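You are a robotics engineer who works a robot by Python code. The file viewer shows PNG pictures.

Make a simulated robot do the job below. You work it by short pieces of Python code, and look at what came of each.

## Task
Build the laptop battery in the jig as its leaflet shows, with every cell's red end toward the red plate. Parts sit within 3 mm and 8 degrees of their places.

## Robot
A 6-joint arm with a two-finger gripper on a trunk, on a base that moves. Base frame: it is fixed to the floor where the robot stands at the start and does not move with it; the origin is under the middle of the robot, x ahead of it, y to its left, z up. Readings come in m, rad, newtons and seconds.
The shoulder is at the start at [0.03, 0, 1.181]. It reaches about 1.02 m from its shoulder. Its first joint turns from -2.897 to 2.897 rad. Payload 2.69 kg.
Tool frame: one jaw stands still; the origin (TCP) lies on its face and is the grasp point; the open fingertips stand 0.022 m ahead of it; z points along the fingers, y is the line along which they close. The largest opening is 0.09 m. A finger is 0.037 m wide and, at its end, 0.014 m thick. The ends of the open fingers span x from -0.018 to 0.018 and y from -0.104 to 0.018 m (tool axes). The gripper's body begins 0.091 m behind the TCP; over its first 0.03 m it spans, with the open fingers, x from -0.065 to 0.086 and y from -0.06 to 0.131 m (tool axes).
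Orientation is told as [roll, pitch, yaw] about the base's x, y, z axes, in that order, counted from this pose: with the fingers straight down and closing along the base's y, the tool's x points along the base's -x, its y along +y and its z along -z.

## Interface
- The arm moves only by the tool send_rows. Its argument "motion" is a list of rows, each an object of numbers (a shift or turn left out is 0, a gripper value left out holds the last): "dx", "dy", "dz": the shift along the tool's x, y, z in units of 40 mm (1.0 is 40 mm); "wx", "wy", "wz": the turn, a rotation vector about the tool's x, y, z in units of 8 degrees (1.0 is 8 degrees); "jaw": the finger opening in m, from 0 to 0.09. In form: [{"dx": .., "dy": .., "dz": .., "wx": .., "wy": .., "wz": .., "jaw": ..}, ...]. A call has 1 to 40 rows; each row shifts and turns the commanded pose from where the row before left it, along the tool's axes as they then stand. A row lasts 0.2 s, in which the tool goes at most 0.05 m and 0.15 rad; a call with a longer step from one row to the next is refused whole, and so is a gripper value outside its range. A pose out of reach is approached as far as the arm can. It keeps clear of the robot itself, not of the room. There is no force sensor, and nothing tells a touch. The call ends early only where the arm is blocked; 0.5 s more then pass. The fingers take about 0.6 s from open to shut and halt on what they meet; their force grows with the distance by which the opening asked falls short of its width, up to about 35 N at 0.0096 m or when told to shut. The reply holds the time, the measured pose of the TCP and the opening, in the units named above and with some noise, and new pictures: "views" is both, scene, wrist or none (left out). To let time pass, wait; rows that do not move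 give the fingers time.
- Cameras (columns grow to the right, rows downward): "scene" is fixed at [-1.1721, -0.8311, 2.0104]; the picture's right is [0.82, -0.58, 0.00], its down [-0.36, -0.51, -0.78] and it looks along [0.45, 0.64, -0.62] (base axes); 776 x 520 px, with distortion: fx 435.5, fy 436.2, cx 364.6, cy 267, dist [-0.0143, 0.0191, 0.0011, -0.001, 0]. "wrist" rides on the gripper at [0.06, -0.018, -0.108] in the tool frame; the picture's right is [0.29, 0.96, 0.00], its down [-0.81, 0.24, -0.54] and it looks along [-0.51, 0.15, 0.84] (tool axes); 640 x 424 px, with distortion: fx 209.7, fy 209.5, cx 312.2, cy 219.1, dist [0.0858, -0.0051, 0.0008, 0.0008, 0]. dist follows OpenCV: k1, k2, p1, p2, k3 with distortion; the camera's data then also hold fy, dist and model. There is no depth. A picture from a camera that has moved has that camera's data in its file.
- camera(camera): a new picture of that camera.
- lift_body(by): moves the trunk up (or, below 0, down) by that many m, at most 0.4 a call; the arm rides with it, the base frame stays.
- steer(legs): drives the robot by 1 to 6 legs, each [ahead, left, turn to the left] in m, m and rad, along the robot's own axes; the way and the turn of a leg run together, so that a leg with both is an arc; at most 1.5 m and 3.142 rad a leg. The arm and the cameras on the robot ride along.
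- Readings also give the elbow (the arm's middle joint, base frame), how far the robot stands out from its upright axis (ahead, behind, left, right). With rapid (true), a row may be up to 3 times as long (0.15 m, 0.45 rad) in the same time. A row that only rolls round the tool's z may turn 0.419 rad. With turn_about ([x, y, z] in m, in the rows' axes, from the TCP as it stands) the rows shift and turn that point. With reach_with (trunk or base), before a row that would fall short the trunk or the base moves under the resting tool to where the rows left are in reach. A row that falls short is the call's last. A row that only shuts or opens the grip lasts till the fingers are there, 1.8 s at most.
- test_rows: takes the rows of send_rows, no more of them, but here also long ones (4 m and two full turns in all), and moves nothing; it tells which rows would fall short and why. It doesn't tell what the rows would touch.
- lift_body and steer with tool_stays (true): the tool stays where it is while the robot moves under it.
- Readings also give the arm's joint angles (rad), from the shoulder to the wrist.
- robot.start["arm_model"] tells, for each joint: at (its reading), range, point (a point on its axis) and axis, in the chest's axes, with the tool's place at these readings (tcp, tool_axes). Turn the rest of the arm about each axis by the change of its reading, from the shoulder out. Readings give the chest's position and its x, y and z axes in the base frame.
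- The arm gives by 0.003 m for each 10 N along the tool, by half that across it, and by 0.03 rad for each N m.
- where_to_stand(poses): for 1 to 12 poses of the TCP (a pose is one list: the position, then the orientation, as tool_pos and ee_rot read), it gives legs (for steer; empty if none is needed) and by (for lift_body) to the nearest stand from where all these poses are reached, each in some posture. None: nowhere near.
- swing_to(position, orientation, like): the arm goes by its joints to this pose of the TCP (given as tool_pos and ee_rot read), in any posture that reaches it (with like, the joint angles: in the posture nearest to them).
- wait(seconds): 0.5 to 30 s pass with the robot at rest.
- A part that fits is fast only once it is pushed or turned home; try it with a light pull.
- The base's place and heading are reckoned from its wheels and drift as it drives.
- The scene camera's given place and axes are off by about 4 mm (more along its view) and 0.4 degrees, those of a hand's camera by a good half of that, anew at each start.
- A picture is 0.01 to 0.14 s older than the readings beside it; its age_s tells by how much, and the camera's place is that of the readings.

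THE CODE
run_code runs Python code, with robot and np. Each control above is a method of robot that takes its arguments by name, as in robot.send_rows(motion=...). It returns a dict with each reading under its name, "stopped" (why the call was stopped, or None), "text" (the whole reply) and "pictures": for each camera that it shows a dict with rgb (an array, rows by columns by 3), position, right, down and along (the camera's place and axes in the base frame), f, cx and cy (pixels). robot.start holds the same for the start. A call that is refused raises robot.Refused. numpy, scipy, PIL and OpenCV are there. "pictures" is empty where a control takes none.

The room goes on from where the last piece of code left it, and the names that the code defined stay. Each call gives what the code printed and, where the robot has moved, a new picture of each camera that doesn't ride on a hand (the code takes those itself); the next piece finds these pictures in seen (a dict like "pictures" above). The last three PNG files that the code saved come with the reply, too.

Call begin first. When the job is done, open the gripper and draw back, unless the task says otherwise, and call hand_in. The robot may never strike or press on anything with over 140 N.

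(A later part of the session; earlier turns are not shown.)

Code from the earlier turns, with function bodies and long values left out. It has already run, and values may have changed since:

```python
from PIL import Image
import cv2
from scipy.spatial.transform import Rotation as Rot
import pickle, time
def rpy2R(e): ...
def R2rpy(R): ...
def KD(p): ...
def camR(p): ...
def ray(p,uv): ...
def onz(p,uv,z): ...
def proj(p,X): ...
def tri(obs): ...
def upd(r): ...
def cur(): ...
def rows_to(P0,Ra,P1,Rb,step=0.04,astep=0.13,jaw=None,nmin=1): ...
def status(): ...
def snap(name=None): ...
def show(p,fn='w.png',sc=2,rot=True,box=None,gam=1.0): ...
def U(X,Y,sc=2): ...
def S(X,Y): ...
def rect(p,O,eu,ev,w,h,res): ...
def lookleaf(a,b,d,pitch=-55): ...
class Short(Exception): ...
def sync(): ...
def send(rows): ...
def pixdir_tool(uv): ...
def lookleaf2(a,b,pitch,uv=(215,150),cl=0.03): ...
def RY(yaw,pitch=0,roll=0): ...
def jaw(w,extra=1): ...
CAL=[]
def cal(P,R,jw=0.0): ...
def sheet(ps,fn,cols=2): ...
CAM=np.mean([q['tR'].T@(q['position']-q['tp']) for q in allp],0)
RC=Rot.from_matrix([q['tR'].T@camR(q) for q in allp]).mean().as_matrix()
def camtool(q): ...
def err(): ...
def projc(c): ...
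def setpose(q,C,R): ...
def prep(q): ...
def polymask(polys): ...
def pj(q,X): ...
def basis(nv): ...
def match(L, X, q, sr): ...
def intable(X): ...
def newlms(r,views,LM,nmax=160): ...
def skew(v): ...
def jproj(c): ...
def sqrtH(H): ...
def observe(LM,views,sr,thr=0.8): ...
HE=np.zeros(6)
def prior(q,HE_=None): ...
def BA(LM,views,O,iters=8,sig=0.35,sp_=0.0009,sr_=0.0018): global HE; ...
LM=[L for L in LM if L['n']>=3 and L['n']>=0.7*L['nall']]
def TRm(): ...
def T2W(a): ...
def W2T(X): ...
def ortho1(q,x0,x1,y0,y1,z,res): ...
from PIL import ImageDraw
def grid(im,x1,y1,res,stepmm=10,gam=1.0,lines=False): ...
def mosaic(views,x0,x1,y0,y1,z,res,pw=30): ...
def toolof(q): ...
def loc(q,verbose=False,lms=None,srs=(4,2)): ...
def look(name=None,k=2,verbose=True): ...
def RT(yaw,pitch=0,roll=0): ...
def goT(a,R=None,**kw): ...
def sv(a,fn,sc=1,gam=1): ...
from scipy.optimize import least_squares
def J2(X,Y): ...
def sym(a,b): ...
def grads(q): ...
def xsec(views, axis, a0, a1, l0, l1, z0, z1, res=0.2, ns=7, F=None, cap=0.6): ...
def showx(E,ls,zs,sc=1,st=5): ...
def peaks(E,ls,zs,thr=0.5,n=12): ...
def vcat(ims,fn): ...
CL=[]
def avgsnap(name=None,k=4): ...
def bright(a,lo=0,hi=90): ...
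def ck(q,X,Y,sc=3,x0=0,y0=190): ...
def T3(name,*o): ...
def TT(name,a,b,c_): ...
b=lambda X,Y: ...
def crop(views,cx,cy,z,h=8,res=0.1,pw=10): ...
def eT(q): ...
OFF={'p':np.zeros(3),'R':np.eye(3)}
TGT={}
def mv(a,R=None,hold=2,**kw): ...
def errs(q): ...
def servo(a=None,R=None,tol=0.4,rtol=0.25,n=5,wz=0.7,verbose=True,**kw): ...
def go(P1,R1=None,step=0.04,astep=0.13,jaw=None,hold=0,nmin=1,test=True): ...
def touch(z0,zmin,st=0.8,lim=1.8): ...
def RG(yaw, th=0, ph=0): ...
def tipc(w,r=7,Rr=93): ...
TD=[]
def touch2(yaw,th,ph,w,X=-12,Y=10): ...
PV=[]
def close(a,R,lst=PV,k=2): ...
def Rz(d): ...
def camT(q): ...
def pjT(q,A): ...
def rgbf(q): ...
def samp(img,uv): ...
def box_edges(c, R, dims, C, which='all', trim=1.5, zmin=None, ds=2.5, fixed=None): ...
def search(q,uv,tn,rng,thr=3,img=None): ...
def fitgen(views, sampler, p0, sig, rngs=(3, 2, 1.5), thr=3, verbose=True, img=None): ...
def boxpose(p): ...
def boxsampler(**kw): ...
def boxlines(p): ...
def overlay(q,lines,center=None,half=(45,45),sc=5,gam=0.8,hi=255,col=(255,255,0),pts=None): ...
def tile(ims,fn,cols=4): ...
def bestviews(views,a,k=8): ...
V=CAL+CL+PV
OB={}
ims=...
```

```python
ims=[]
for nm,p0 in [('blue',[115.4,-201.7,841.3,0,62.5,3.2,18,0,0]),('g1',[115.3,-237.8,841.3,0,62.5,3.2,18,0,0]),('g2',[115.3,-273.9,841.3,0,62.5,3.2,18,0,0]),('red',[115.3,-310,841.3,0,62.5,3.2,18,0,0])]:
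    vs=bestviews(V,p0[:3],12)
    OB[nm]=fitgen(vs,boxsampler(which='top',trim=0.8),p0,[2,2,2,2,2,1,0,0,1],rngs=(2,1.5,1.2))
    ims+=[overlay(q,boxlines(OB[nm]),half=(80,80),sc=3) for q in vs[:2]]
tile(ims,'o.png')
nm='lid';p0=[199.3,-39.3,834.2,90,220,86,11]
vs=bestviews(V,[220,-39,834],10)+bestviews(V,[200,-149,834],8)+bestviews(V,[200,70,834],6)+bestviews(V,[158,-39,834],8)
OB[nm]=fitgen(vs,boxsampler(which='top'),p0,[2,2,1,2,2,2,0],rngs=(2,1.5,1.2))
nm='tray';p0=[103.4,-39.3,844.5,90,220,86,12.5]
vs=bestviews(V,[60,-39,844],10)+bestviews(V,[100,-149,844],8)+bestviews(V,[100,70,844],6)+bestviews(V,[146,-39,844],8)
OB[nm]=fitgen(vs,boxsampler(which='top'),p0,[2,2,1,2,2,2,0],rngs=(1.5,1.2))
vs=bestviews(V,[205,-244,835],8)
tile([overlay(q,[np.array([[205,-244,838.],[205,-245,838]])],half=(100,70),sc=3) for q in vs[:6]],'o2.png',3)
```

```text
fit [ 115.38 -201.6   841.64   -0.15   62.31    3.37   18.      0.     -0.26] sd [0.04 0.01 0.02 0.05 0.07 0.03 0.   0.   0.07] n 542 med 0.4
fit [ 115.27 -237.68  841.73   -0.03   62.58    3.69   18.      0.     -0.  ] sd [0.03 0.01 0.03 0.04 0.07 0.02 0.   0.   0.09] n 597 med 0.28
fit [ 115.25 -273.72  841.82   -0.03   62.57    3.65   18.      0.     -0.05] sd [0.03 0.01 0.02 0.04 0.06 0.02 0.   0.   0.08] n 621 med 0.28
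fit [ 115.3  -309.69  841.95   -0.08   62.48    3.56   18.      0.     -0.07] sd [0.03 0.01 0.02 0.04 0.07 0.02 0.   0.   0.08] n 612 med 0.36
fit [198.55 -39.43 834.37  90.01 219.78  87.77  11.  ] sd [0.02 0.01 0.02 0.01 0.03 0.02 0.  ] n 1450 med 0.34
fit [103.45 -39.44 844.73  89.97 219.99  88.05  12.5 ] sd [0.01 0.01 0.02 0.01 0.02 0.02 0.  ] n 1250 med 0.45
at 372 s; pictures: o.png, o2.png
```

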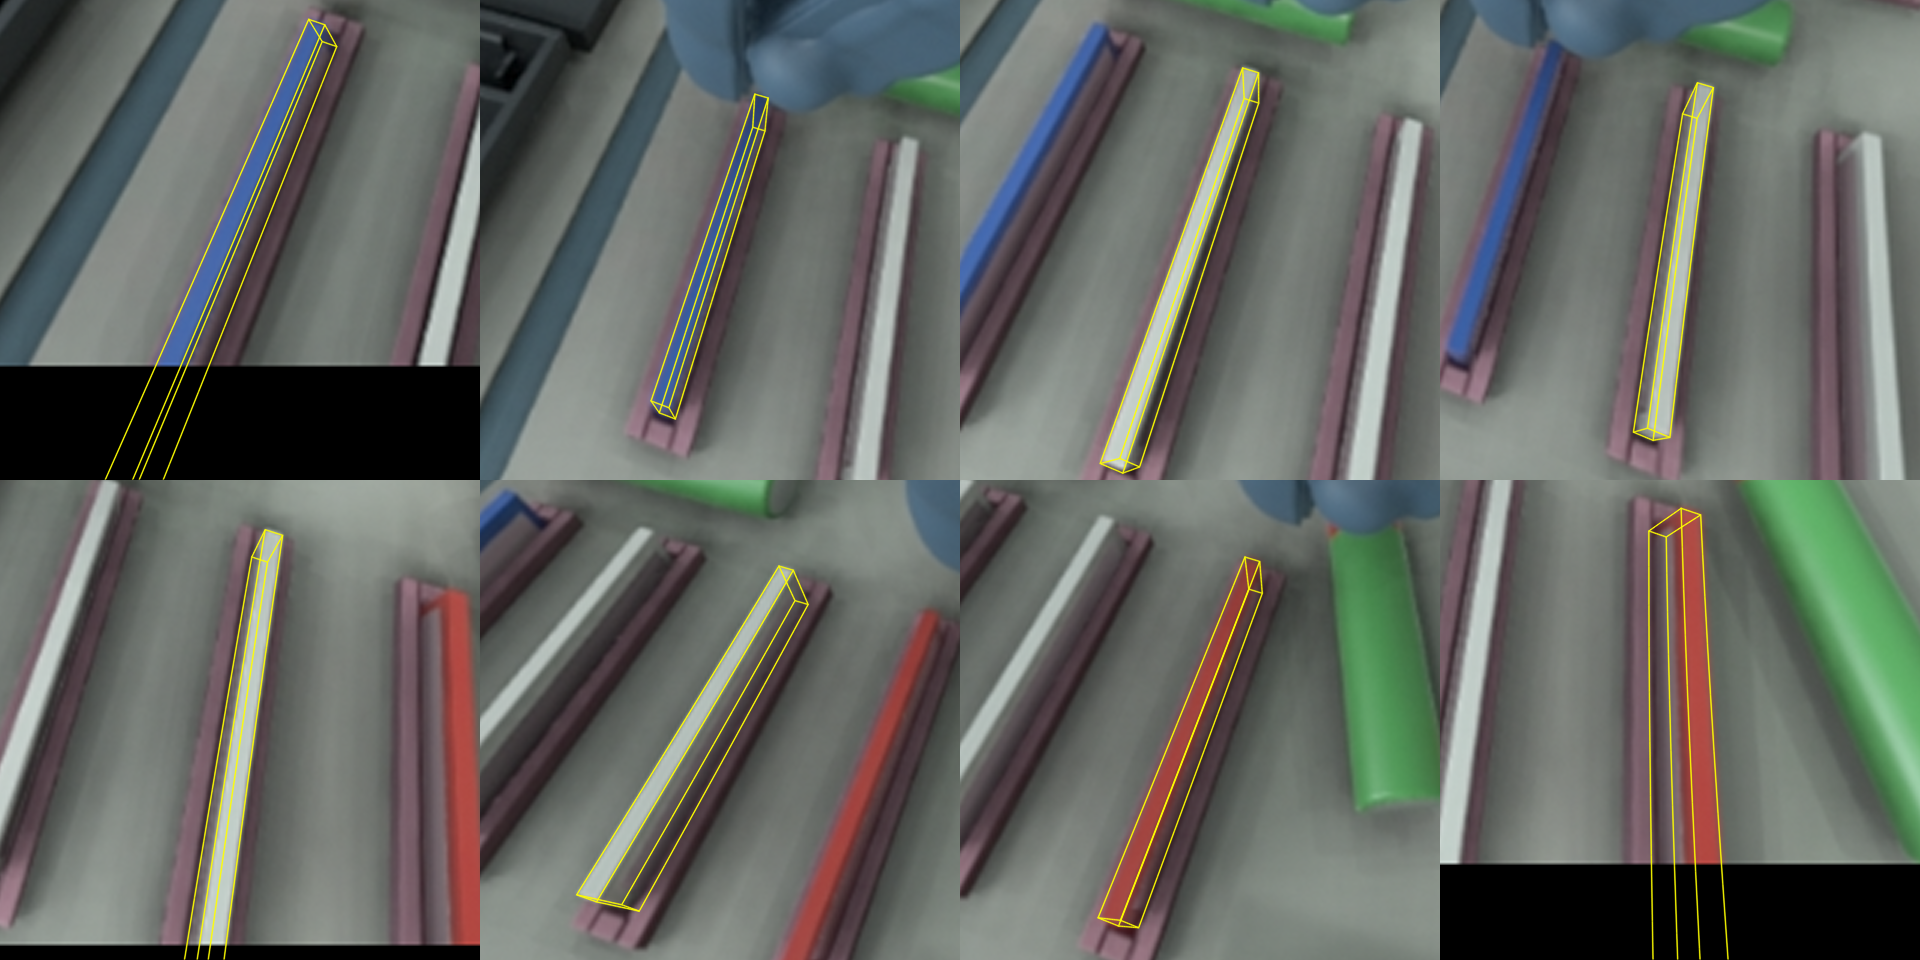

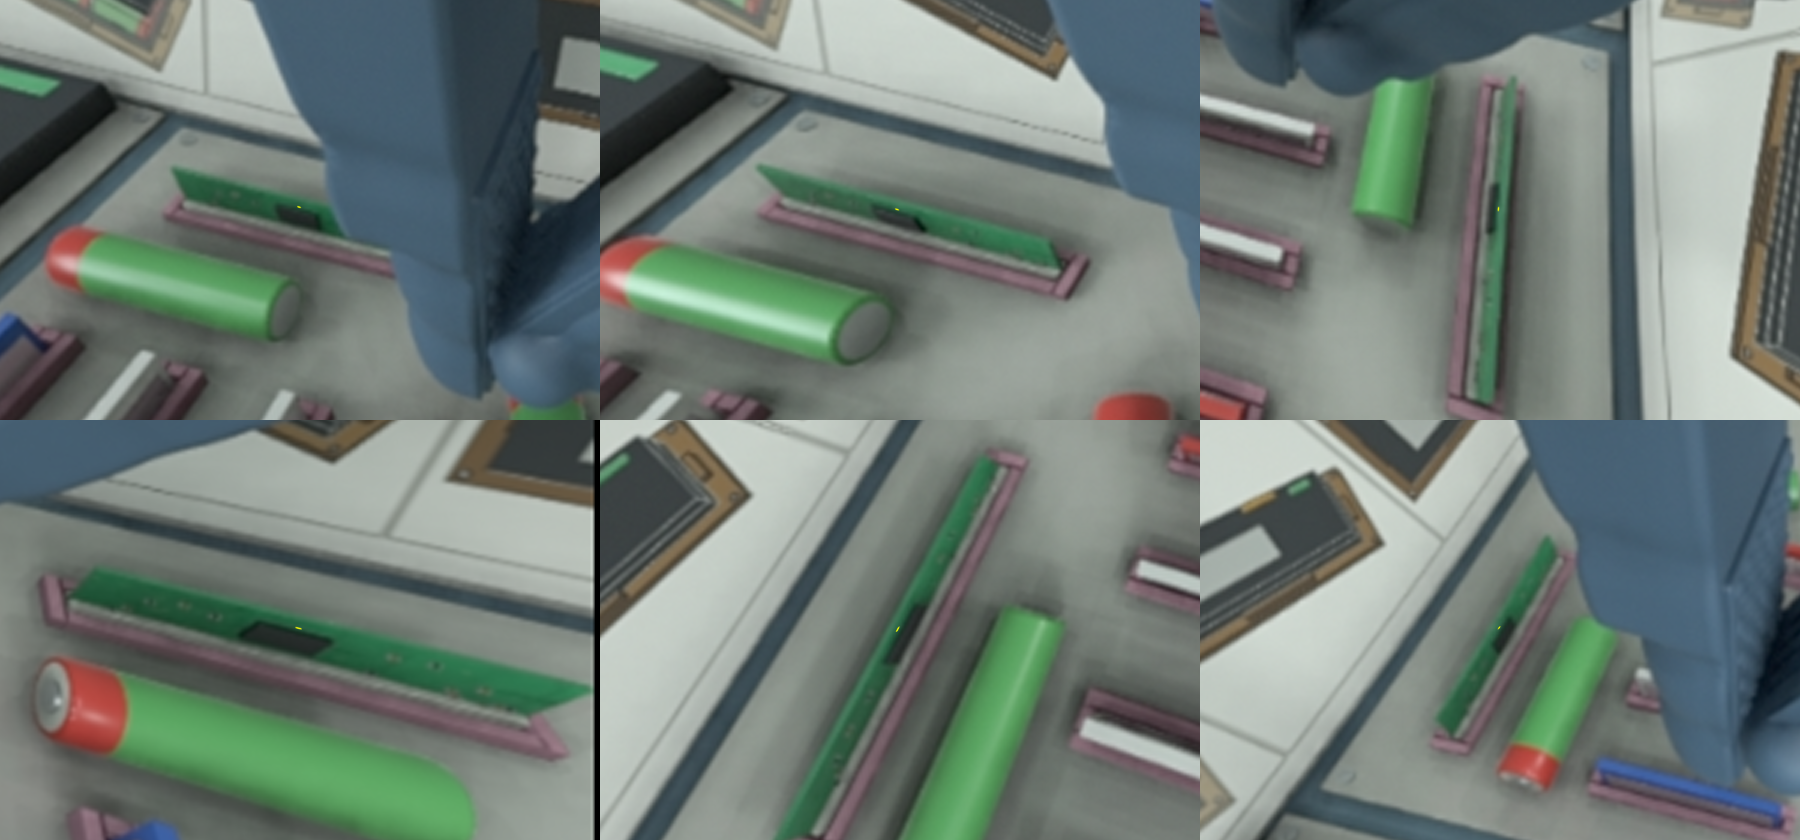

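```python
t0=time.time()
Xl=np.array([L['X'] for L in LM if L['kind']=='leaf' and L['n']>=5]);LC=Xl.mean(0)
for i in range(3):
    LN=np.linalg.svd(Xl-LC)[2][2];LN*=np.sign(LN[2]);d=(Xl-LC)@LN;Xl=Xl[np.abs(d)<max(0.001,2*d.std())];LC=Xl.mean(0)
print('leaflet',W2T(LC),TRm().T@LN,d.std())
def newlms2(r,views,nmax=80,thr=0.003,zs=np.arange(0.821,0.848,0.003),skip=True,keep=None):
    sc_=sum(cv2.cornerMinEigenVal(np.ascontiguousarray(r['im'][...,k]),5,3) for k in range(3))
    ok=(r['mask']==0);ok[:10]=ok[-10:]=False;ok[:,:10]=ok[:,-10:]=False
    mx=(sc_==cv2.dilate(sc_,np.ones((11,11))))&ok&(sc_>thr)
    vs,us=np.nonzero(mx);o=np.argsort(-sc_[vs,us]);out=[];tries=0
    near=sorted([q for q in views if q is not r],key=lambda q:np.linalg.norm(q['position']-r['position'])+0.05*np.linalg.norm(q['along']-r['along']))[:9]
    ex=[L for L in LM if L['ref'] is not r]
    Xa=np.array([L['X'] for L in ex]);cc=(Xa-r['position'])@camR(r);ua=projc(cc)
    for u,v in zip(us[o],vs[o]):
        if tries>=nmax: break
        if skip:
            nb=np.nonzero((np.abs(ua-[u,v]).max(1)<5)&(cc[:,2]>0))[0]
            if any((lambda m:m is not None and m[0]>0.85)(match(ex[i],ex[i]['X'],r,1)) for i in nb[:3]): continue
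        d=ray(r,(u,v))[0];C=r['position']
        tl=((LC-C)@LN)/(d@LN);Xl=C+tl*d;Xt=C+d*(0.83-C[2])/d[2]
        if tl>0 and 0.835<Xl[2]<1.09 and -0.41<Xl[1]<0.01: nv=LN;kind='leaf';cands=[Xl]
        elif d[2]<0 and intable(Xt): nv=np.array([0,0,1.]);kind='tab';cands=[C+d*(z-C[2])/d[2] for z in zs]
        elif d[2]<-0.3:
            X=C+d*(0-C[2])/d[2]
            if np.hypot(X[0],X[1])<0.33 or X[0]>0.9: continue
            nv=np.array([0,0,1.]);kind='floor';cands=[X]
        else: continue
        if keep is not None and not keep(W2T(cands[len(cands)//2]),kind): continue
        tries+=1
        L=dict(ref=r,uv=np.array([u,v],float),e=basis(nv),kind=kind)
        vv=[q for q in near if match(L,cands[len(cands)//2],q,1) is not None][:5]
        if len(vv)<2: continue
        b=np.array([sum(max(0,m[0]-0.75) for m in [match(L,X,q,1) for q in vv] if m is not None) for X in cands])
        if b.max()<0.15: continue
        w=np.maximum(b-0.9*b.max(),0);L['X']=(w@np.array(cands))/w.sum();out.append(L)
    return out
V=CAL+CL+PV
for r_ in CL+PV+CAL[22:]:
    LM+=newlms2(r_,V,45)
print(len(LM),time.time()-t0)
```

```text
leaflet [ 274.7813 -129.9515  871.9203] [-0.8666  0.0005  0.499 ] 9.127373193214375e-05
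1512 97.94404745101929
at 372 s; pictures: none, as the robot has not moved
```

```python
t0=time.time()
def observe(LM,views,sr,thr=0.82):
    O=[];Xa=np.array([L['X'] for L in LM]);per=[[] for L in LM]
    for vi,q in enumerate(views):
        cc=(Xa-q['position'])@camR(q);uv=projc(cc)
        vis=(cc[:,2]>0.03)&(np.abs(cc[:,0]/cc[:,2])<1.6)&(np.abs(cc[:,1]/cc[:,2])<1.1)&(uv[:,0]>7)&(uv[:,0]<632)&(uv[:,1]>7)&(uv[:,1]<416)
        for li in np.nonzero(vis)[0]:
            L=LM[li]
            if q is L['ref']: per[li].append((li,vi,L['uv'],np.eye(2)));continue
            if q['mask'][int(uv[li,1]),int(uv[li,0])]: continue
            m=match(L,L['X'],q,sr)
            if m is not None and m[1] is not None and m[0]>thr: per[li].append((li,vi,m[1],sqrtH(m[2])))
    for o in per:
        if len(o)>=3: O+=o
    return O
O=observe(LM,V,2);print(time.time()-t0);e=BA(LM,V,O,iters=6);print(time.time()-t0)
LM=[L for L in LM if L['n']>=3 and L['n']>=0.75*L['nall']];print(len(LM))
RCt=RC@Rot.from_rotvec(HE[3:]).as_matrix();CAMt=CAM+RC@HE[:3];print(CAMt)
A=W2T(np.array([L['X'] for L in LM]))
im=grid(mosaic(CAL,-90,270,-470,130,826,0.5),270,130,0.5,20,0.8);d=ImageDraw.Draw(im)
def group(L):
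    a=W2T(L['X'])
    if L['kind']!='tab': return 'fix'
    if 57<a[0]<150 and -152<a[1]<73 and a[2]>829: return 'tray'
    if 152<a[0]<245 and -152<a[1]<73 and a[2]>832.5: return 'lid'
    if a[1]<-175 and a[2]>829.5: return 'part'
    if a[2]>836 or a[2]<815: return 'part'
    return 'fix'
for L,a in zip(LM,A):
    L['g']=group(L)
    if L['kind']=='tab':
        u,v=(130-a[1])/0.5,(270-a[0])/0.5;d.ellipse([u-2,v-2,u+2,v+2],fill={'fix':'lime','tray':'cyan','lid':'magenta','part':'red'}[L['g']])
im.save('m.png');print({g:sum(L['g']==g for L in LM) for g in('fix','tray','lid','part')},{k:sum(L['kind']==k for L in LM) for k in('tab','leaf','floor')})
```

```text
45.73300218582153
obs 13123 median 0.09785004903492558 inl 0.9863598262592395 HE [ 2.137  -0.8589 -0.0316] [0.2219 0.1619 0.0933]
79.51447439193726
1412
[ 0.0614 -0.0169 -0.1081]
{'fix': 504, 'tray': 498, 'lid': 339, 'part': 71} {'tab': 1119, 'leaf': 246, 'floor': 47}
at 372 s; pictures: m.png
```

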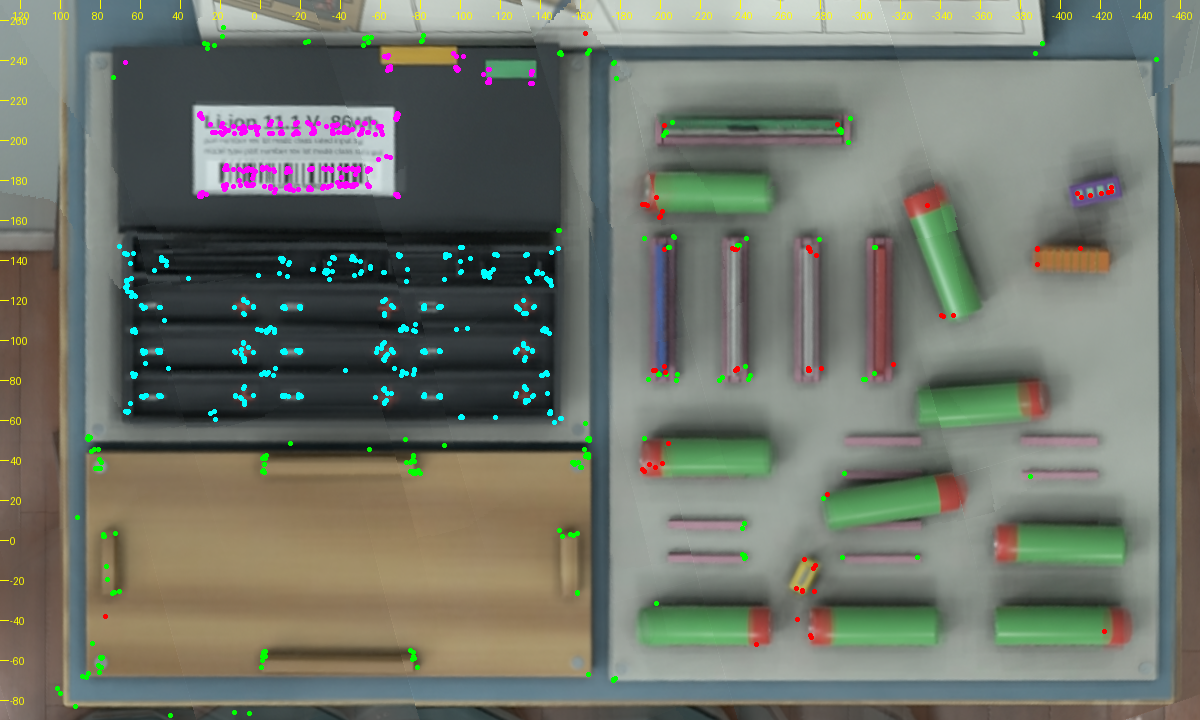

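```python
for q in V: q['P'],q['R']=toolof(q)
LMtray=[L for L in LM if L['g']=='tray'];LMlid=[L for L in LM if L['g']=='lid'];LMall=list(LM)
for nm in('purple','orange','yellow'): OB[nm]=fitgen(bestviews(V,OB[nm][:3],10),boxsampler(),OB[nm],[3,3,3,10,3,2,2],rngs=(1.5,))
for nm in('blue','g1','g2','red'): OB[nm]=fitgen(bestviews(V,OB[nm][:3],12),boxsampler(which='top',trim=0.8),OB[nm],[2,2,2,2,2,1,0,0,1],rngs=(1.2,))
vs=bestviews(V,[220,-39,834],10)+bestviews(V,[200,-149,834],8)+bestviews(V,[200,70,834],6)+bestviews(V,[158,-39,834],8)
OB['lid']=fitgen(vs,boxsampler(which='top'),OB['lid'],[2,2,1,2,2,2,0],rngs=(1.2,))
vs=bestviews(V,[60,-39,844],10)+bestviews(V,[100,-149,844],8)+bestviews(V,[100,70,844],6)+bestviews(V,[146,-39,844],8)
OB['tray']=fitgen(vs,boxsampler(which='top'),OB['tray'],[2,2,1,2,2,2,0],rngs=(1.2,))
vs=bestviews(V,[-65,-39,827],10)+bestviews(V,[-12,-165,827],8)+bestviews(V,[-12,86,827],8)+bestviews(V,[44,20,827],8)
OB['jig']=fitgen(vs,boxsampler(which='top'),[-11.8,-39.35,827.3,90,252,112,6],[2,2,1,2,2,2,0],rngs=(1.5,1.2))
for i,t in enumerate(TD):
    q=t[3];loc(q);dn=-q['R'][2];print(i,dn.round(3),q['jaw'],(W2T(q['P'])[2]-827.3).round(2),round(t[2],2))
```

```text
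fit [ 173.75 -417.48  839.07  101.61   23.7     9.72   16.03] sd [0.03 0.03 0.06 0.13 0.06 0.04 0.1 ] n 452 med 0.56
fit [ 141.21 -405.97  838.99   89.34   35.51    9.77   16.05] sd [0.02 0.03 0.05 0.07 0.06 0.03 0.09] n 568 med 0.67
fit [ -17.71 -271.8   837.36  -27.14   15.43    7.62   13.95] sd [0.03 0.02 0.05 0.21 0.05 0.05 0.11] n 322 med 0.66
fit [ 115.26 -201.47  841.53   -0.1    62.36    3.39   18.      0.     -0.16] sd [0.03 0.01 0.02 0.05 0.07 0.03 0.   0.   0.07] n 543 med 0.37
fit [ 115.19 -237.52  841.57   -0.01   62.53    3.69   18.      0.      0.03] sd [0.03 0.01 0.03 0.04 0.07 0.02 0.   0.   0.09] n 597 med 0.27
fit [ 115.19 -273.55  841.57   -0.     62.56    3.66   18.      0.     -0.  ] sd [0.03 0.01 0.02 0.04 0.06 0.02 0.   0.   0.08] n 619 med 0.26
fit [ 115.28 -309.54  841.67   -0.07   62.43    3.53   18.      0.     -0.05] sd [0.04 0.01 0.02 0.04 0.07 0.02 0.   0.   0.08] n 609 med 0.37
fit [198.31 -39.36 834.22  90.04 219.66  87.71  11.  ] sd [0.02 0.01 0.02 0.01 0.03 0.02 0.  ] n 1412 med 0.4
fit [103.23 -39.46 844.71  90.01 219.85  87.97  12.5 ] sd [0.01 0.01 0.02 0.01 0.02 0.03 0.  ] n 1255 med 0.4
fit [-12.1  -39.22 827.41  90.02 251.97 111.67   6.  ] sd [0.01 0.01 0.02 0.01 0.03 0.02 0.  ] n 1534 med 0.42
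0 [-0.003 -0.333  0.943] 0.0592 38.42 38.17
1 [-0.004 -0.568  0.823] 0.0583 52.9 52.57
2 [ 0.003 -0.257  0.966] 0.0893 30.28 30.06
3 [ 0.002 -0.499  0.867] 0.0195 30.0 29.83
4 [ 0.    -0.507  0.862] 0.0 19.79 19.44
5 [ 0.001 -0.183  0.983] 0.0898 22.32 22.0
6 [ 0.002 -0.168  0.986] 0.0594 27.76 27.51
7 [ 0.002 -0.199  0.98 ] 0.0396 27.7 27.42
8 [ 0.002 -0.414  0.91 ] 0.0388 36.8 36.5
9 [ 0.    -0.338  0.941] 0.0188 24.54 24.26
10 [0.007 0.255 0.967] 0.0001 24.19 24.22
11 [-0.002  0.5    0.866] 0.0001 30.84 30.78
12 [-0.344 -0.002  0.939] 0.0001 26.51 26.19
at 372 s; pictures: none, as the robot has not moved
```

```python
mv([20,-300,930],RT(0));mv([60,-40,930],RT(0))
r=upd(robot.lift_body(by=-0.15,tool_stays=True));status();print(r['chest position'],r['elbow'])
sync();OFF['p']=np.zeros(3);OFF['R']=np.eye(3)
q=servo([60,-40,920],RT(-90),tol=0.8);status();print(OFF)
```

```text
t 377.7 pos [ 0.557  -0.0409  0.9303] rpy [ 0.    0.11 -3.55] w 0.0001 q [ 0.08  0.46  0.    1.82  0.    0.87 -0.02]
[0.0034, -0.0012, 1.0345] [0.2427, -0.0145, 1.3826]
servo 2 at [ 60.13 -40.09 920.15] err [ 0.13 -0.09  0.15] [-0.14 -0.22  0.08] inl 389 sd [0.04 0.06 0.08] w 0.0001
t 382.2 pos [ 0.5579 -0.0438  0.9202] rpy [  0.17  -0.17 -93.45] w 0.0001 q [ 0.08  0.47  0.    1.83 -0.    0.84  1.55]
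{'p': array([-0.0007,  0.0005,  0.0019]), 'R': array([[ 1.    ,  0.0003,  0.0016],
       [-0.0003,  1.    , -0.    ],
       [-0.0016,  0.    ,  1.    ]])}
at 382 s; pictures: scene
```

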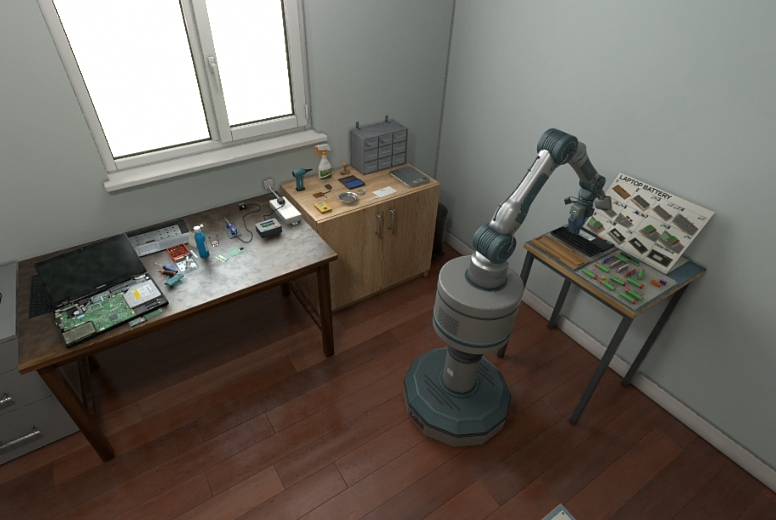

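```python
from scipy.optimize import brentq
RB=7.5
def tipc(w):
    y=-(w+RB);return y,-82.5+np.sqrt(93.5**2-(y+48.6)**2)
def geom(th,W,df):
    t=np.radians(th);ze=22-df/np.cos(t)
    def gap(w):
        y,z=tipc(w);return -y*np.cos(t)-z*np.sin(t)-RB+ze*np.sin(t)-W
    w=brentq(gap,-10,110);y,z=tipc(w)
    return w,z*np.cos(t)-y*np.sin(t)-ze*np.cos(t),ze
def plan(top,yaw,W,df,dm=None,th=None,gap=0.0):
    # top: centre of the part's top face; returns TCP (table mm), R, grip opening, tilt
    if th is None: th=brentq(lambda t:geom(t,W,df)[1]-dm,-5,45)
    w,dm,ze=geom(th,W,df);R=RG(yaw,th);Rt=TRm().T@R
    hy=Rz(yaw)@[0,1,0]
    E=np.array(top,float)+hy*(W/2+gap)
    return E-Rt[:,2]*ze,R,dict(w=round(w,1),th=round(th,1),dm=round(dm,1),hy=hy)
def fingerlines(q,w=None):
    w=q['jaw']*1e3 if w is None else w
    P=W2T(q['P']);R=TRm().T@q['R'];y,z=tipc(w);L=[]
    L.append(P+np.array([[18,0,22],[-18,0,22],[-18,11.6,22],[18,11.6,22],[18,0,22],[18,0,0]])@R.T)
    t=np.linspace(0,2*np.pi,25);L.append(P+np.c_[np.full(25,12),y+RB*np.cos(t),z+RB*np.sin(t)]@R.T)
    return L
def locobj(q,lms,Rm=np.eye(3),t=np.zeros(3),srs=(5,2),sg=(.003,.02),verbose=True):
    # the object has moved by X -> Rm X + t (world); returns the refined motion
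    v=dict(q);C=Rm.T@(q['position']-t);R=Rm.T@camR(q);Cp,Rp=C.copy(),R.copy()
    Xa=np.array([L['X'] for L in lms]);X0=Xa.mean(0);c0=(X0-Cp)@Rp;idx=range(len(lms));nin=0
    for sr in srs:
        setpose(v,C,R);ms=[(i,match(lms[i],lms[i]['X'],v,sr)) for i in idx]
        idx=[i for i,m in ms if m is not None and m[0]>0.7]
        ms=[(i,m) for i,m in ms if m is not None and m[1] is not None and m[0]>0.82]
        if len(ms)<4: print('too few',len(ms));break
        X=Xa[[i for i,m in ms]];u=np.array([m[1] for i,m in ms]);W=np.array([sqrtH(m[2]) for i,m in ms])
        for it in range(12):
            cc=(X-C)@R;J=W@jproj(cc);r=np.einsum('nij,nj->ni',W,projc(cc)-u);e=np.linalg.norm(r,axis=1)
            s_=0.3*(8 if it<3 else 4 if it<5 else 2 if it<7 else 1);w=1/(1+(e/(2*s_))**2)/s_
            A=(np.concatenate([-J@R.T,J@skew(cc)],2)*w[:,None,None]).reshape(-1,6);b=(r*w[:,None]).ravel()
            cx=(X0-C)@R;Ap=np.r_[np.c_[-R.T,skew(cx[None])[0]]/sg[0],np.c_[np.zeros((3,3)),np.eye(3)]/sg[1]]
            bp=np.r_[(cx-c0)/sg[0],Rot.from_matrix(Rp.T@R).as_rotvec()/sg[1]]
            d=-np.linalg.solve(A.T@A+Ap.T@Ap,A.T@b+Ap.T@bp);C=C+d[:3];R=R@Rot.from_rotvec(d[3:]).as_matrix()
        nin=int((e<0.6).sum())
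    Rm=camR(q)@R.T;t=q['position']-Rm@C
    return Rm,t,nin
def objT(nm,Rm,t):
    top=W2T(Rm@T2W(OB[nm][:3])+t);rv=np.degrees(Rot.from_matrix(TRm().T@Rm@TRm()).as_rotvec());return top,rv
a,R,g=plan(OB['tray'][:3],-90,88,5.5,3.2,gap=1.8);print(a,g)
mv(a+[0,0,30],R);jaw(0.09)
q=servo(a+[0,0,14],tol=0.5)
tile([overlay(q,boxlines(OB['tray'])+fingerlines(q),center=np.array(OB['tray'][:3]),half=(220,130),sc=3,hi=200)],'o.png',1)
```

```text
[145.5579 -39.4609 860.7067] {'w': 86.5, 'th': 12.3, 'dm': np.float64(3.2), 'hy': array([1., 0., 0.])}
servo 1 at [145.33 -39.43 874.1 ] err [-0.23  0.03 -0.61] [0.11 0.08 0.08] inl 410 sd [0.02 0.02 0.03] w 0.0894
at 386 s; pictures: scene, o.png
```

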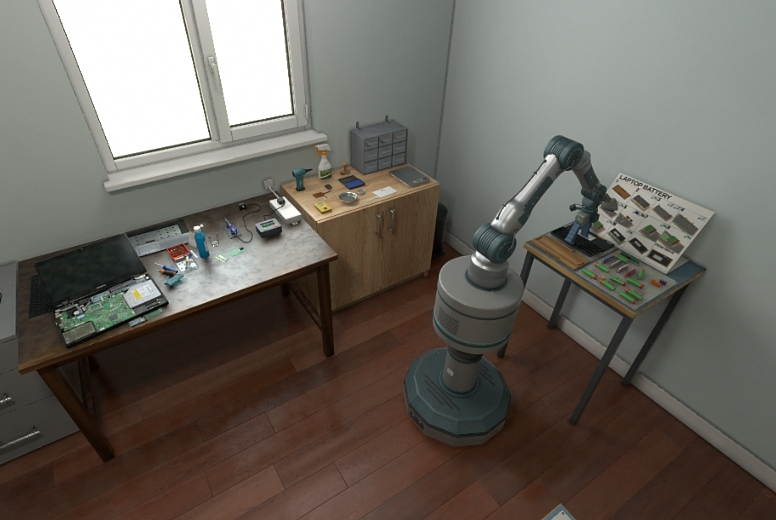

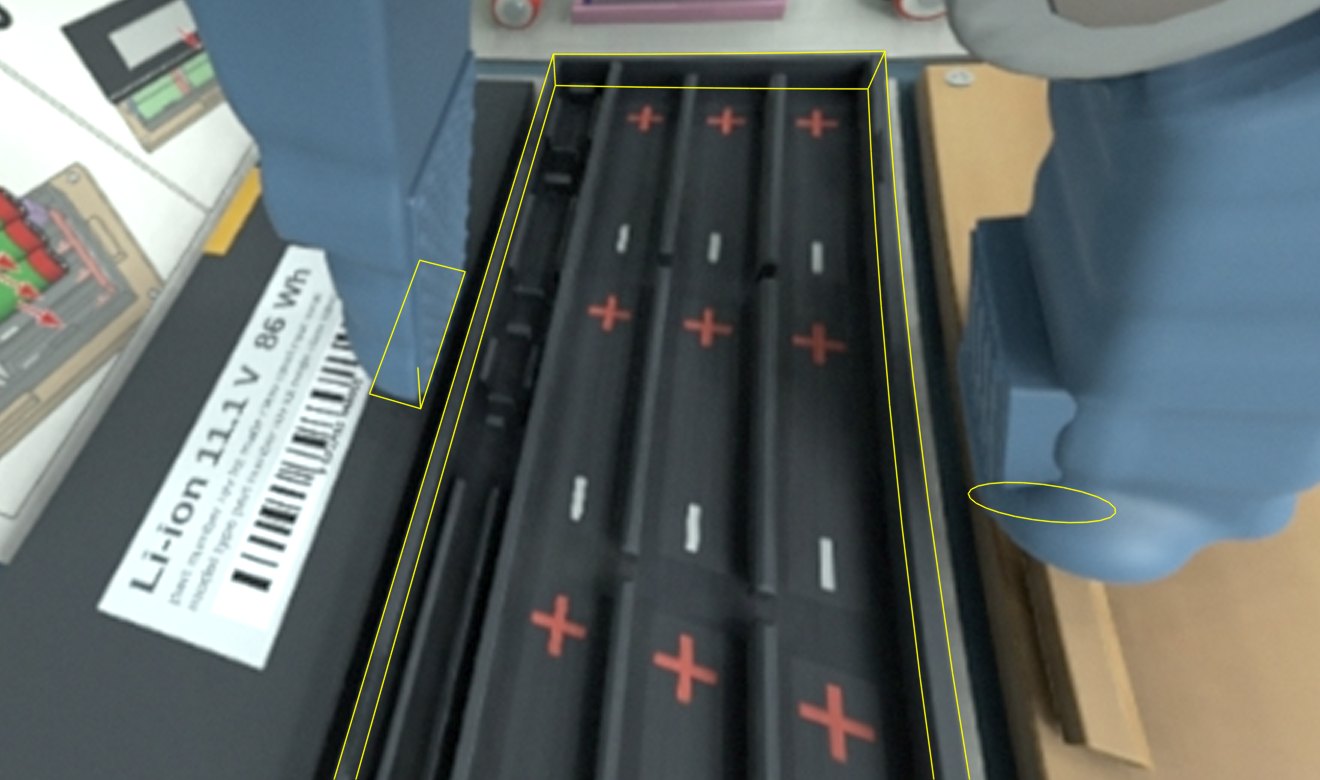

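```python
def descend(a,steps,lim=2.2,corr=0.5):
    for dz in steps:
        mv(np.array(a)+[0,0,dz],step=0.004);q=look(None,1,False);e,er=errs(q)
        print('  dz',dz,'err',e.round(2),er.round(2),'w',q['jaw'],'inl',q['nin'])
        if e[2]>lim or np.abs(e[:2]).max()>3: print('  lag!');return q,False
        OFF['p']=OFF['p']-corr*TRm()@(e*[1,1,0])*1e-3*0.6
    return q,True
a0=a+[-0.4,0,0]
q,ok=descend(a0,[9,6,3,0])
Rm,t,nin=locobj(q,LMtray);print(objT('tray',Rm,t),nin)
tile([overlay(q,boxlines(OB['tray'])+fingerlines(q),center=np.array(OB['tray'][:3]),half=(220,130),sc=3,hi=200)],'o.png',1)
```

```text
dz 9 err [ 0.37  0.83 -0.84] [0.11 0.08 0.08] w 0.0894 inl 413
  dz 6 err [ 0.44  1.23 -1.28] [0.1  0.08 0.08] w 0.0894 inl 411
  dz 3 err [-0.2   0.65 -1.03] [0.12 0.1  0.07] w 0.0894 inl 407
  dz 0 err [-0.57 -0.19 -0.88] [0.1  0.08 0.09] w 0.0894 inl 408
(array([103.2396, -39.5281, 844.5047]), array([-0.0327,  0.1745, -0.0399])) 172
at 389 s; pictures: scene, o.png
```

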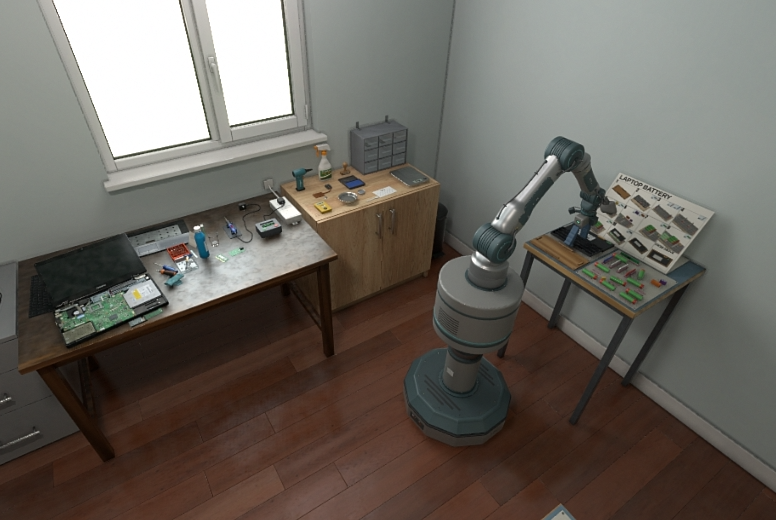

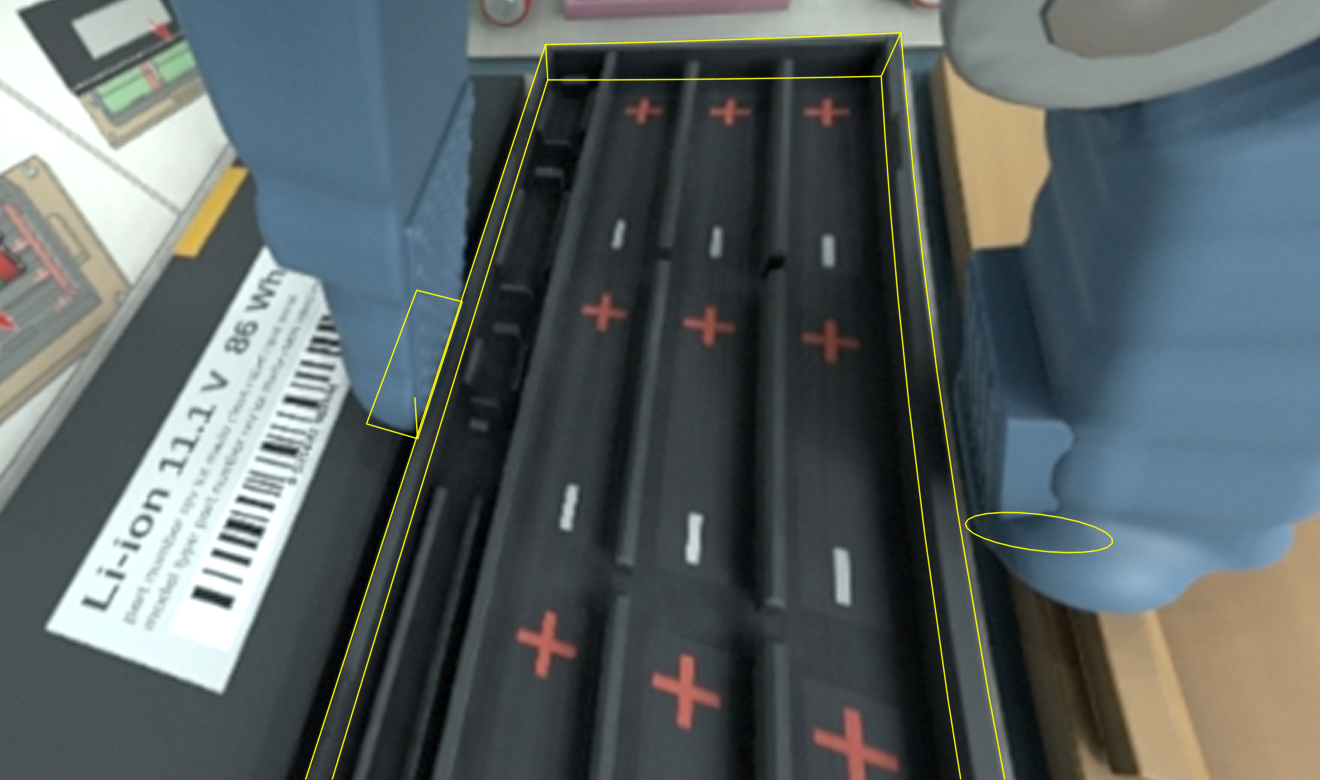

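```python
LM=[L for L in LMall if L['g']!='tray']
mv(a0+[-0.3,0,0.7])
print(jaw(0.084,2));q=look();Rm,t,nin=locobj(q,LMtray);print(objT('tray',Rm,t),nin)
print(jaw(0.078,2));q=look();Rm,t,nin=locobj(q,LMtray);print(objT('tray',Rm,t),nin)
def attach(q,Rm,t): return q['R'].T@Rm,q['R'].T@(t-q['P'])
def carried(q,H): return q['R']@H[0],q['R']@H[1]+q['P']
H=attach(q,Rm,t)
mv(TGT['a']+[0,0,4],step=0.002);q=look();Rm,t,nin=locobj(q,LMtray,*carried(q,H));print(objT('tray',Rm,t),nin,'expected',objT('tray',*carried(q,H)))
```

```text
0.0859
inl 238 T [144.76 -39.18 859.69] rpyT [ 12.05   0.12 -89.92] sd [0.05 0.03 0.09] vs reading [ 2.   0.6 -0.5] vs cmd [ 0.3  0.2 -1.8] w 0.0859
(array([103.5933, -39.4251, 844.8546]), array([-0.0215, -0.1351, -0.0232])) 172
0.0857
inl 235 T [144.63 -38.69 860.25] rpyT [ 12.39  -0.03 -89.88] sd [0.05 0.03 0.1 ] vs reading [ 1.7  0.3 -0.4] vs cmd [ 0.2  0.7 -1.3] w 0.0857
(array([103.8177, -39.0004, 845.1397]), array([-0.1261, -0.4974, -0.0002])) 168
inl 237 T [145.21 -39.2  864.55] rpyT [ 12.49  -0.13 -89.92] sd [0.05 0.03 0.09] vs reading [-0.5 -0.   0.7] vs cmd [ 0.7  0.2 -1. ] w 0.0857
(array([104.412 , -39.5116, 849.3925]), array([-0.2261, -0.6303, -0.0378])) 170 expected (array([104.4157, -39.5144, 849.3821]), array([-0.2318, -0.5912, -0.0405]))
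at 393 s; pictures: scene
```

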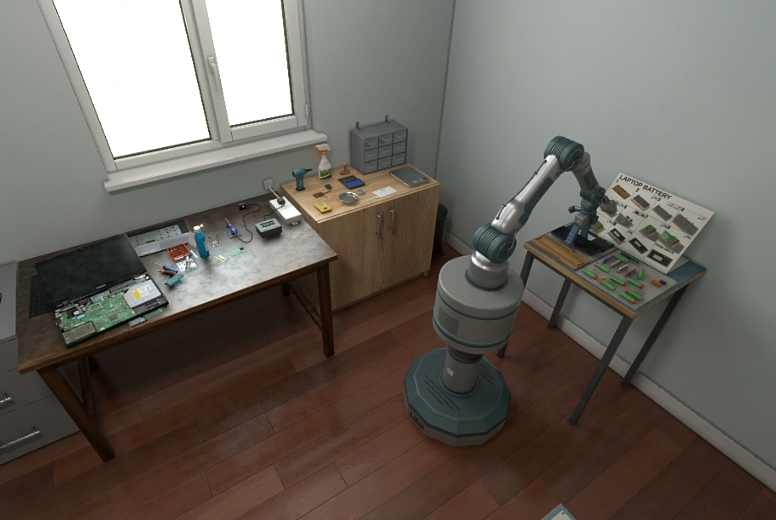

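```python
H=attach(q,Rm,t)
def tcp_for(H,nm,top,yaw=0):
    Rm=Rz(yaw);t=T2W(top)-Rm@T2W(OB[nm][:3]);R=Rm@H[0].T;return W2T(t-R@H[1]),R
mv(TGT['a']+[0,0,14],step=0.005)
JC=np.array([-12.1,-39.25,840.1])
a,R=tcp_for(H,'tray',JC)
mv([a[0],a[1],TGT['a'][2]],R,step=0.012)
q=look();Rm,t,nin=locobj(q,LMtray,*carried(q,H));print(objT('tray',Rm,t),nin,'expected',objT('tray',*carried(q,H)))
H=attach(q,Rm,t);a,R=tcp_for(H,'tray',JC)
q=servo(a+[0,0,10],R,tol=0.35,rtol=0.15,step=0.005)
Rm,t,nin=locobj(q,LMtray,*carried(q,H));print(objT('tray',Rm,t),nin)
show(q,'w.png',2,gam=0.8)
```

```text
inl 261 T [ 28.55 -39.75 875.24] rpyT [ 11.65  -0.01 -89.95] sd [0.11 0.09 0.15] vs reading [0.7 1.2 0.4] vs cmd [ 0.1 -0.9 -4.3] w 0.0857
(array([-12.449 , -39.9939, 860.6496]), array([-0.1166,  0.2278, -0.0611])) 169 expected (array([-12.4587, -40.0031, 860.6732]), array([-0.1098,  0.2042, -0.0651]))
servo 4 at [ 28.67 -40.04 864.77] err [-0.17 -1.05 -0.08] [-0.09  0.35 -0.04] inl 259 sd [0.11 0.08 0.15] w 0.0857
(array([-12.3633, -40.2891, 850.2463]), array([-0.1122,  0.3683, -0.0397])) 167
at 400 s; pictures: scene, w.png
```

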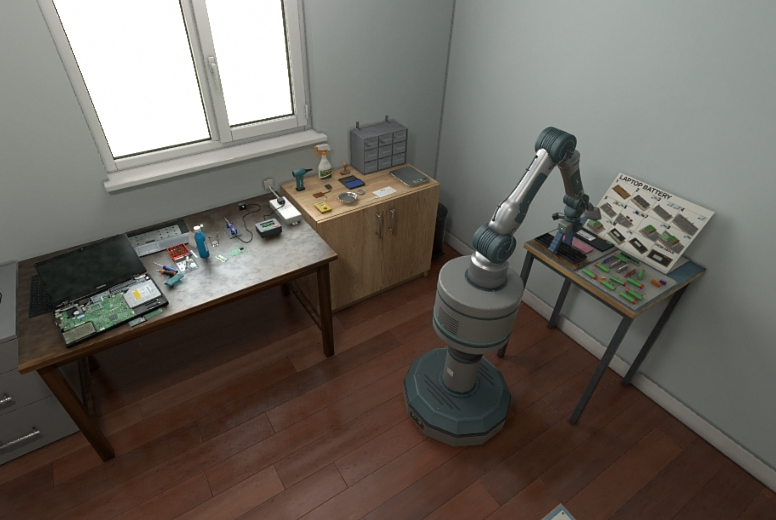

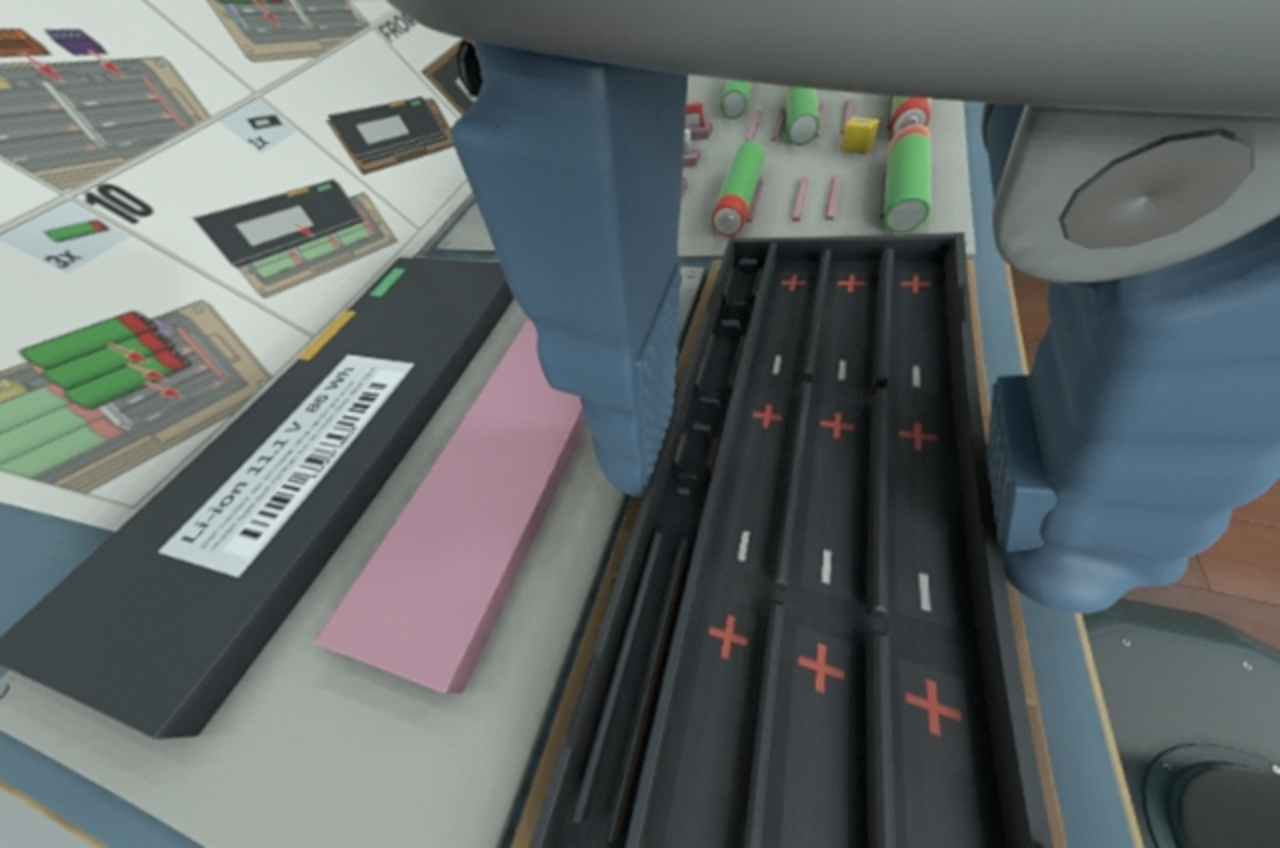

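```python
def servo(a=None,R=None,tol=0.4,rtol=0.3,n=6,wz=0.7,verbose=True,**kw):
    if a is not None: mv(a,R,**kw)
    for i in range(n):
        q=look(None,1,False);e,er=errs(q)
        if (np.abs(e*[1,1,wz]).max()<tol and np.abs(er).max()<rtol) or i==n-1: break
        g=np.where(np.abs(e)>1.3,0.9,0.6)
        OFF['p']=OFF['p']-TRm()@(g*e)*1e-3
        OFF['R']=Rot.from_rotvec(-0.7*TRm()@np.radians(er)).as_matrix()@OFF['R']
        mv(TGT['a'],test=False)
    if verbose: print('servo',i,'at',W2T(q['P']).round(2),'err',e.round(2),er.round(2),'inl',q['nin'],'sd',q['sd'].round(2),'w',q['jaw'])
    return q
q=servo(a+[0,0,7],R,tol=0.45,step=0.003)
q=servo(a+[0,0,4.6],R,tol=0.45,step=0.003,n=4)
Rm,t,nin=locobj(q,LMtray,*carried(q,H));print(objT('tray',Rm,t),nin)
```

```text
servo 5 at [ 29.6  -40.06 861.52] err [ 0.75 -1.07 -0.34] [ 0.33  0.09 -0.05] inl 252 sd [0.11 0.08 0.14] w 0.0857
servo 1 at [ 28.55 -38.54 859.57] err [-0.29  0.45  0.11] [-0.02  0.02  0.11] inl 247 sd [0.12 0.08 0.16] w 0.0857
(array([-12.3976, -38.8864, 844.7916]), array([-0.0249,  0.0302,  0.1104])) 167
at 406 s; pictures: scene
```

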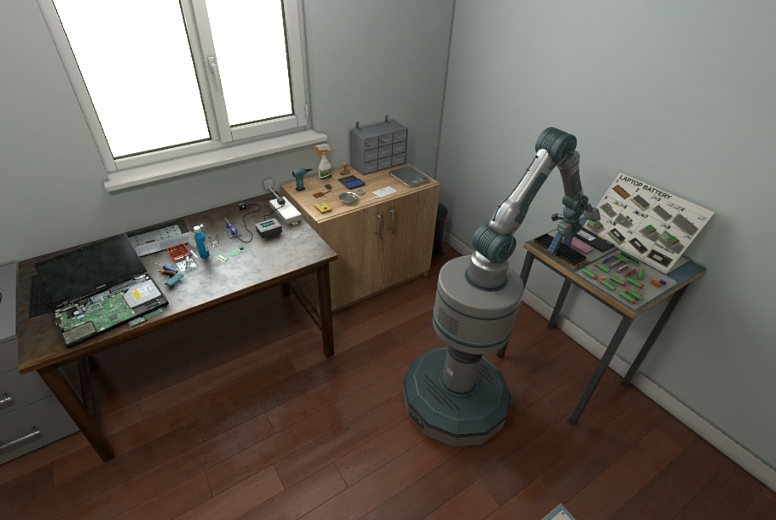

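```python
mv(a+[0,0,3.7]);q=look();Rm,t,nin=locobj(q,LMtray,*carried(q,H));top,rv=objT('tray',Rm,t);print(top,rv,nin)
if np.abs(top-JC)[:2].max()<1.0:
    jaw(0.09,2);q=look()
    t0_=T2W(JC)-T2W(OB['tray'][:3])
    Rm,t,nin=locobj(q,LMtray,np.eye(3),t0_);print(objT('tray',Rm,t),nin)
show(q,'w.png',2,gam=0.8)
```

```text
inl 246 T [ 28.65 -39.37 859.54] rpyT [ 11.82   0.16 -90.05] sd [0.12 0.08 0.16] vs reading [ 0.9 -0.3 -0.7] vs cmd [ 1.1 -0.7 -1. ] w 0.0857
[-12.3163 -39.5057 844.794 ] [ 0.0423  0.0844 -0.154 ] 164
inl 245 T [ 28.32 -39.88 859.24] rpyT [ 11.8    0.17 -90.04] sd [0.11 0.08 0.14] vs reading [ 0.9 -0.3 -0.8] vs cmd [ 0.8 -1.2 -1.3] w 0.0902
(array([-12.2108, -39.8804, 841.4644]), array([-0.0608,  2.575 , -0.0457])) 171
at 408 s; pictures: scene, w.png
```

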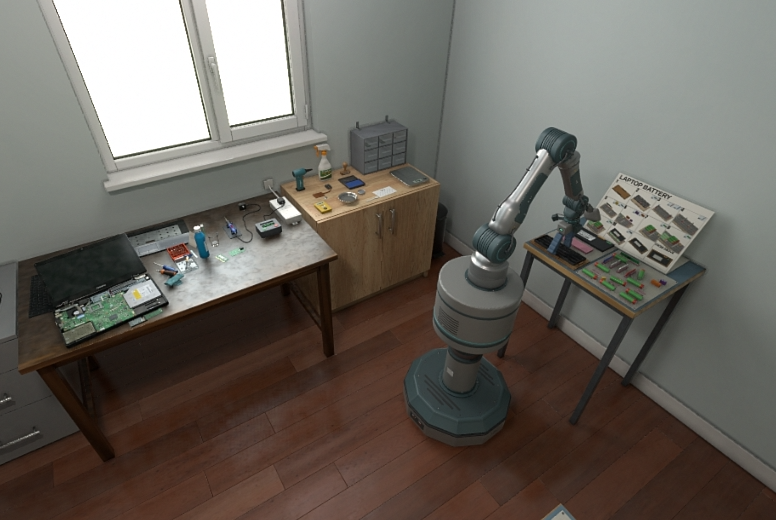

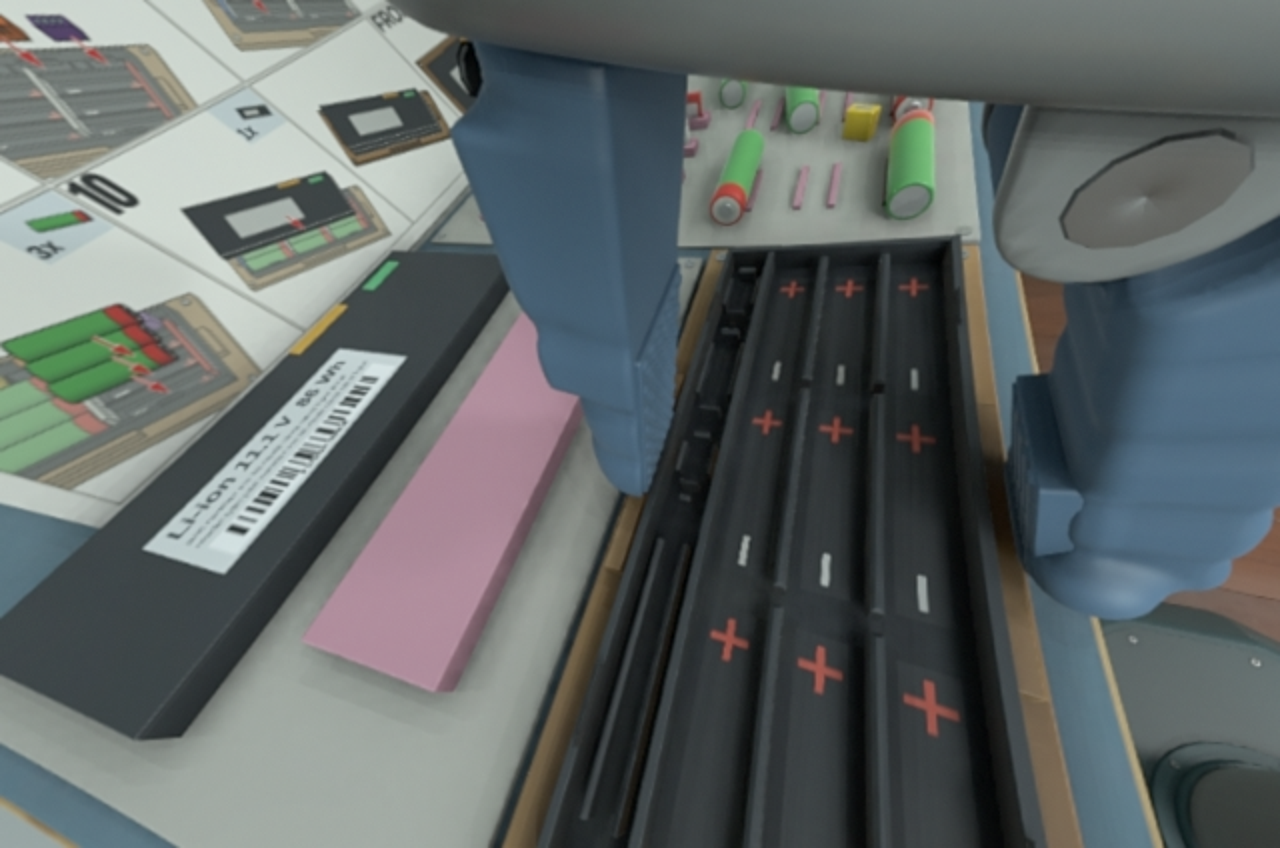

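```python
mv(a+[0.8,0,12],step=0.003);mv(a+[0.8,0,30]);
q=look();Rm,t,nin=locobj(q,LMtray,Rm,t);print(objT('tray',Rm,t),nin)
jaw(0.0)
q=servo([-56,-39,880],RT(-90),tol=0.8);Rm,t,nin=locobj(q,LMtray,Rm,t);print(objT('tray',Rm,t),nin)
show(q,'w.png',2,gam=0.8)
```

```text
inl 266 T [ 29.29 -39.88 885.75] rpyT [ 11.82   0.15 -90.06] sd [0.09 0.08 0.11] vs reading [ 2.2 -0.2  1.1] vs cmd [ 1.  -1.2 -1.1] w 0.0902
(array([-11.9838, -39.8541, 839.1824]), array([-0.1445,  0.3521,  0.003 ])) 179
servo 1 at [-56.44 -39.06 880.25] err [-0.44 -0.06  0.25] [-0.07  0.19 -0.07] inl 103 sd [0.14 0.12 0.16] w 0.0
(array([-12.0514, -39.7041, 839.5593]), array([-0.033 , -0.312 ,  0.0053])) 98
at 413 s; pictures: scene, w.png
```

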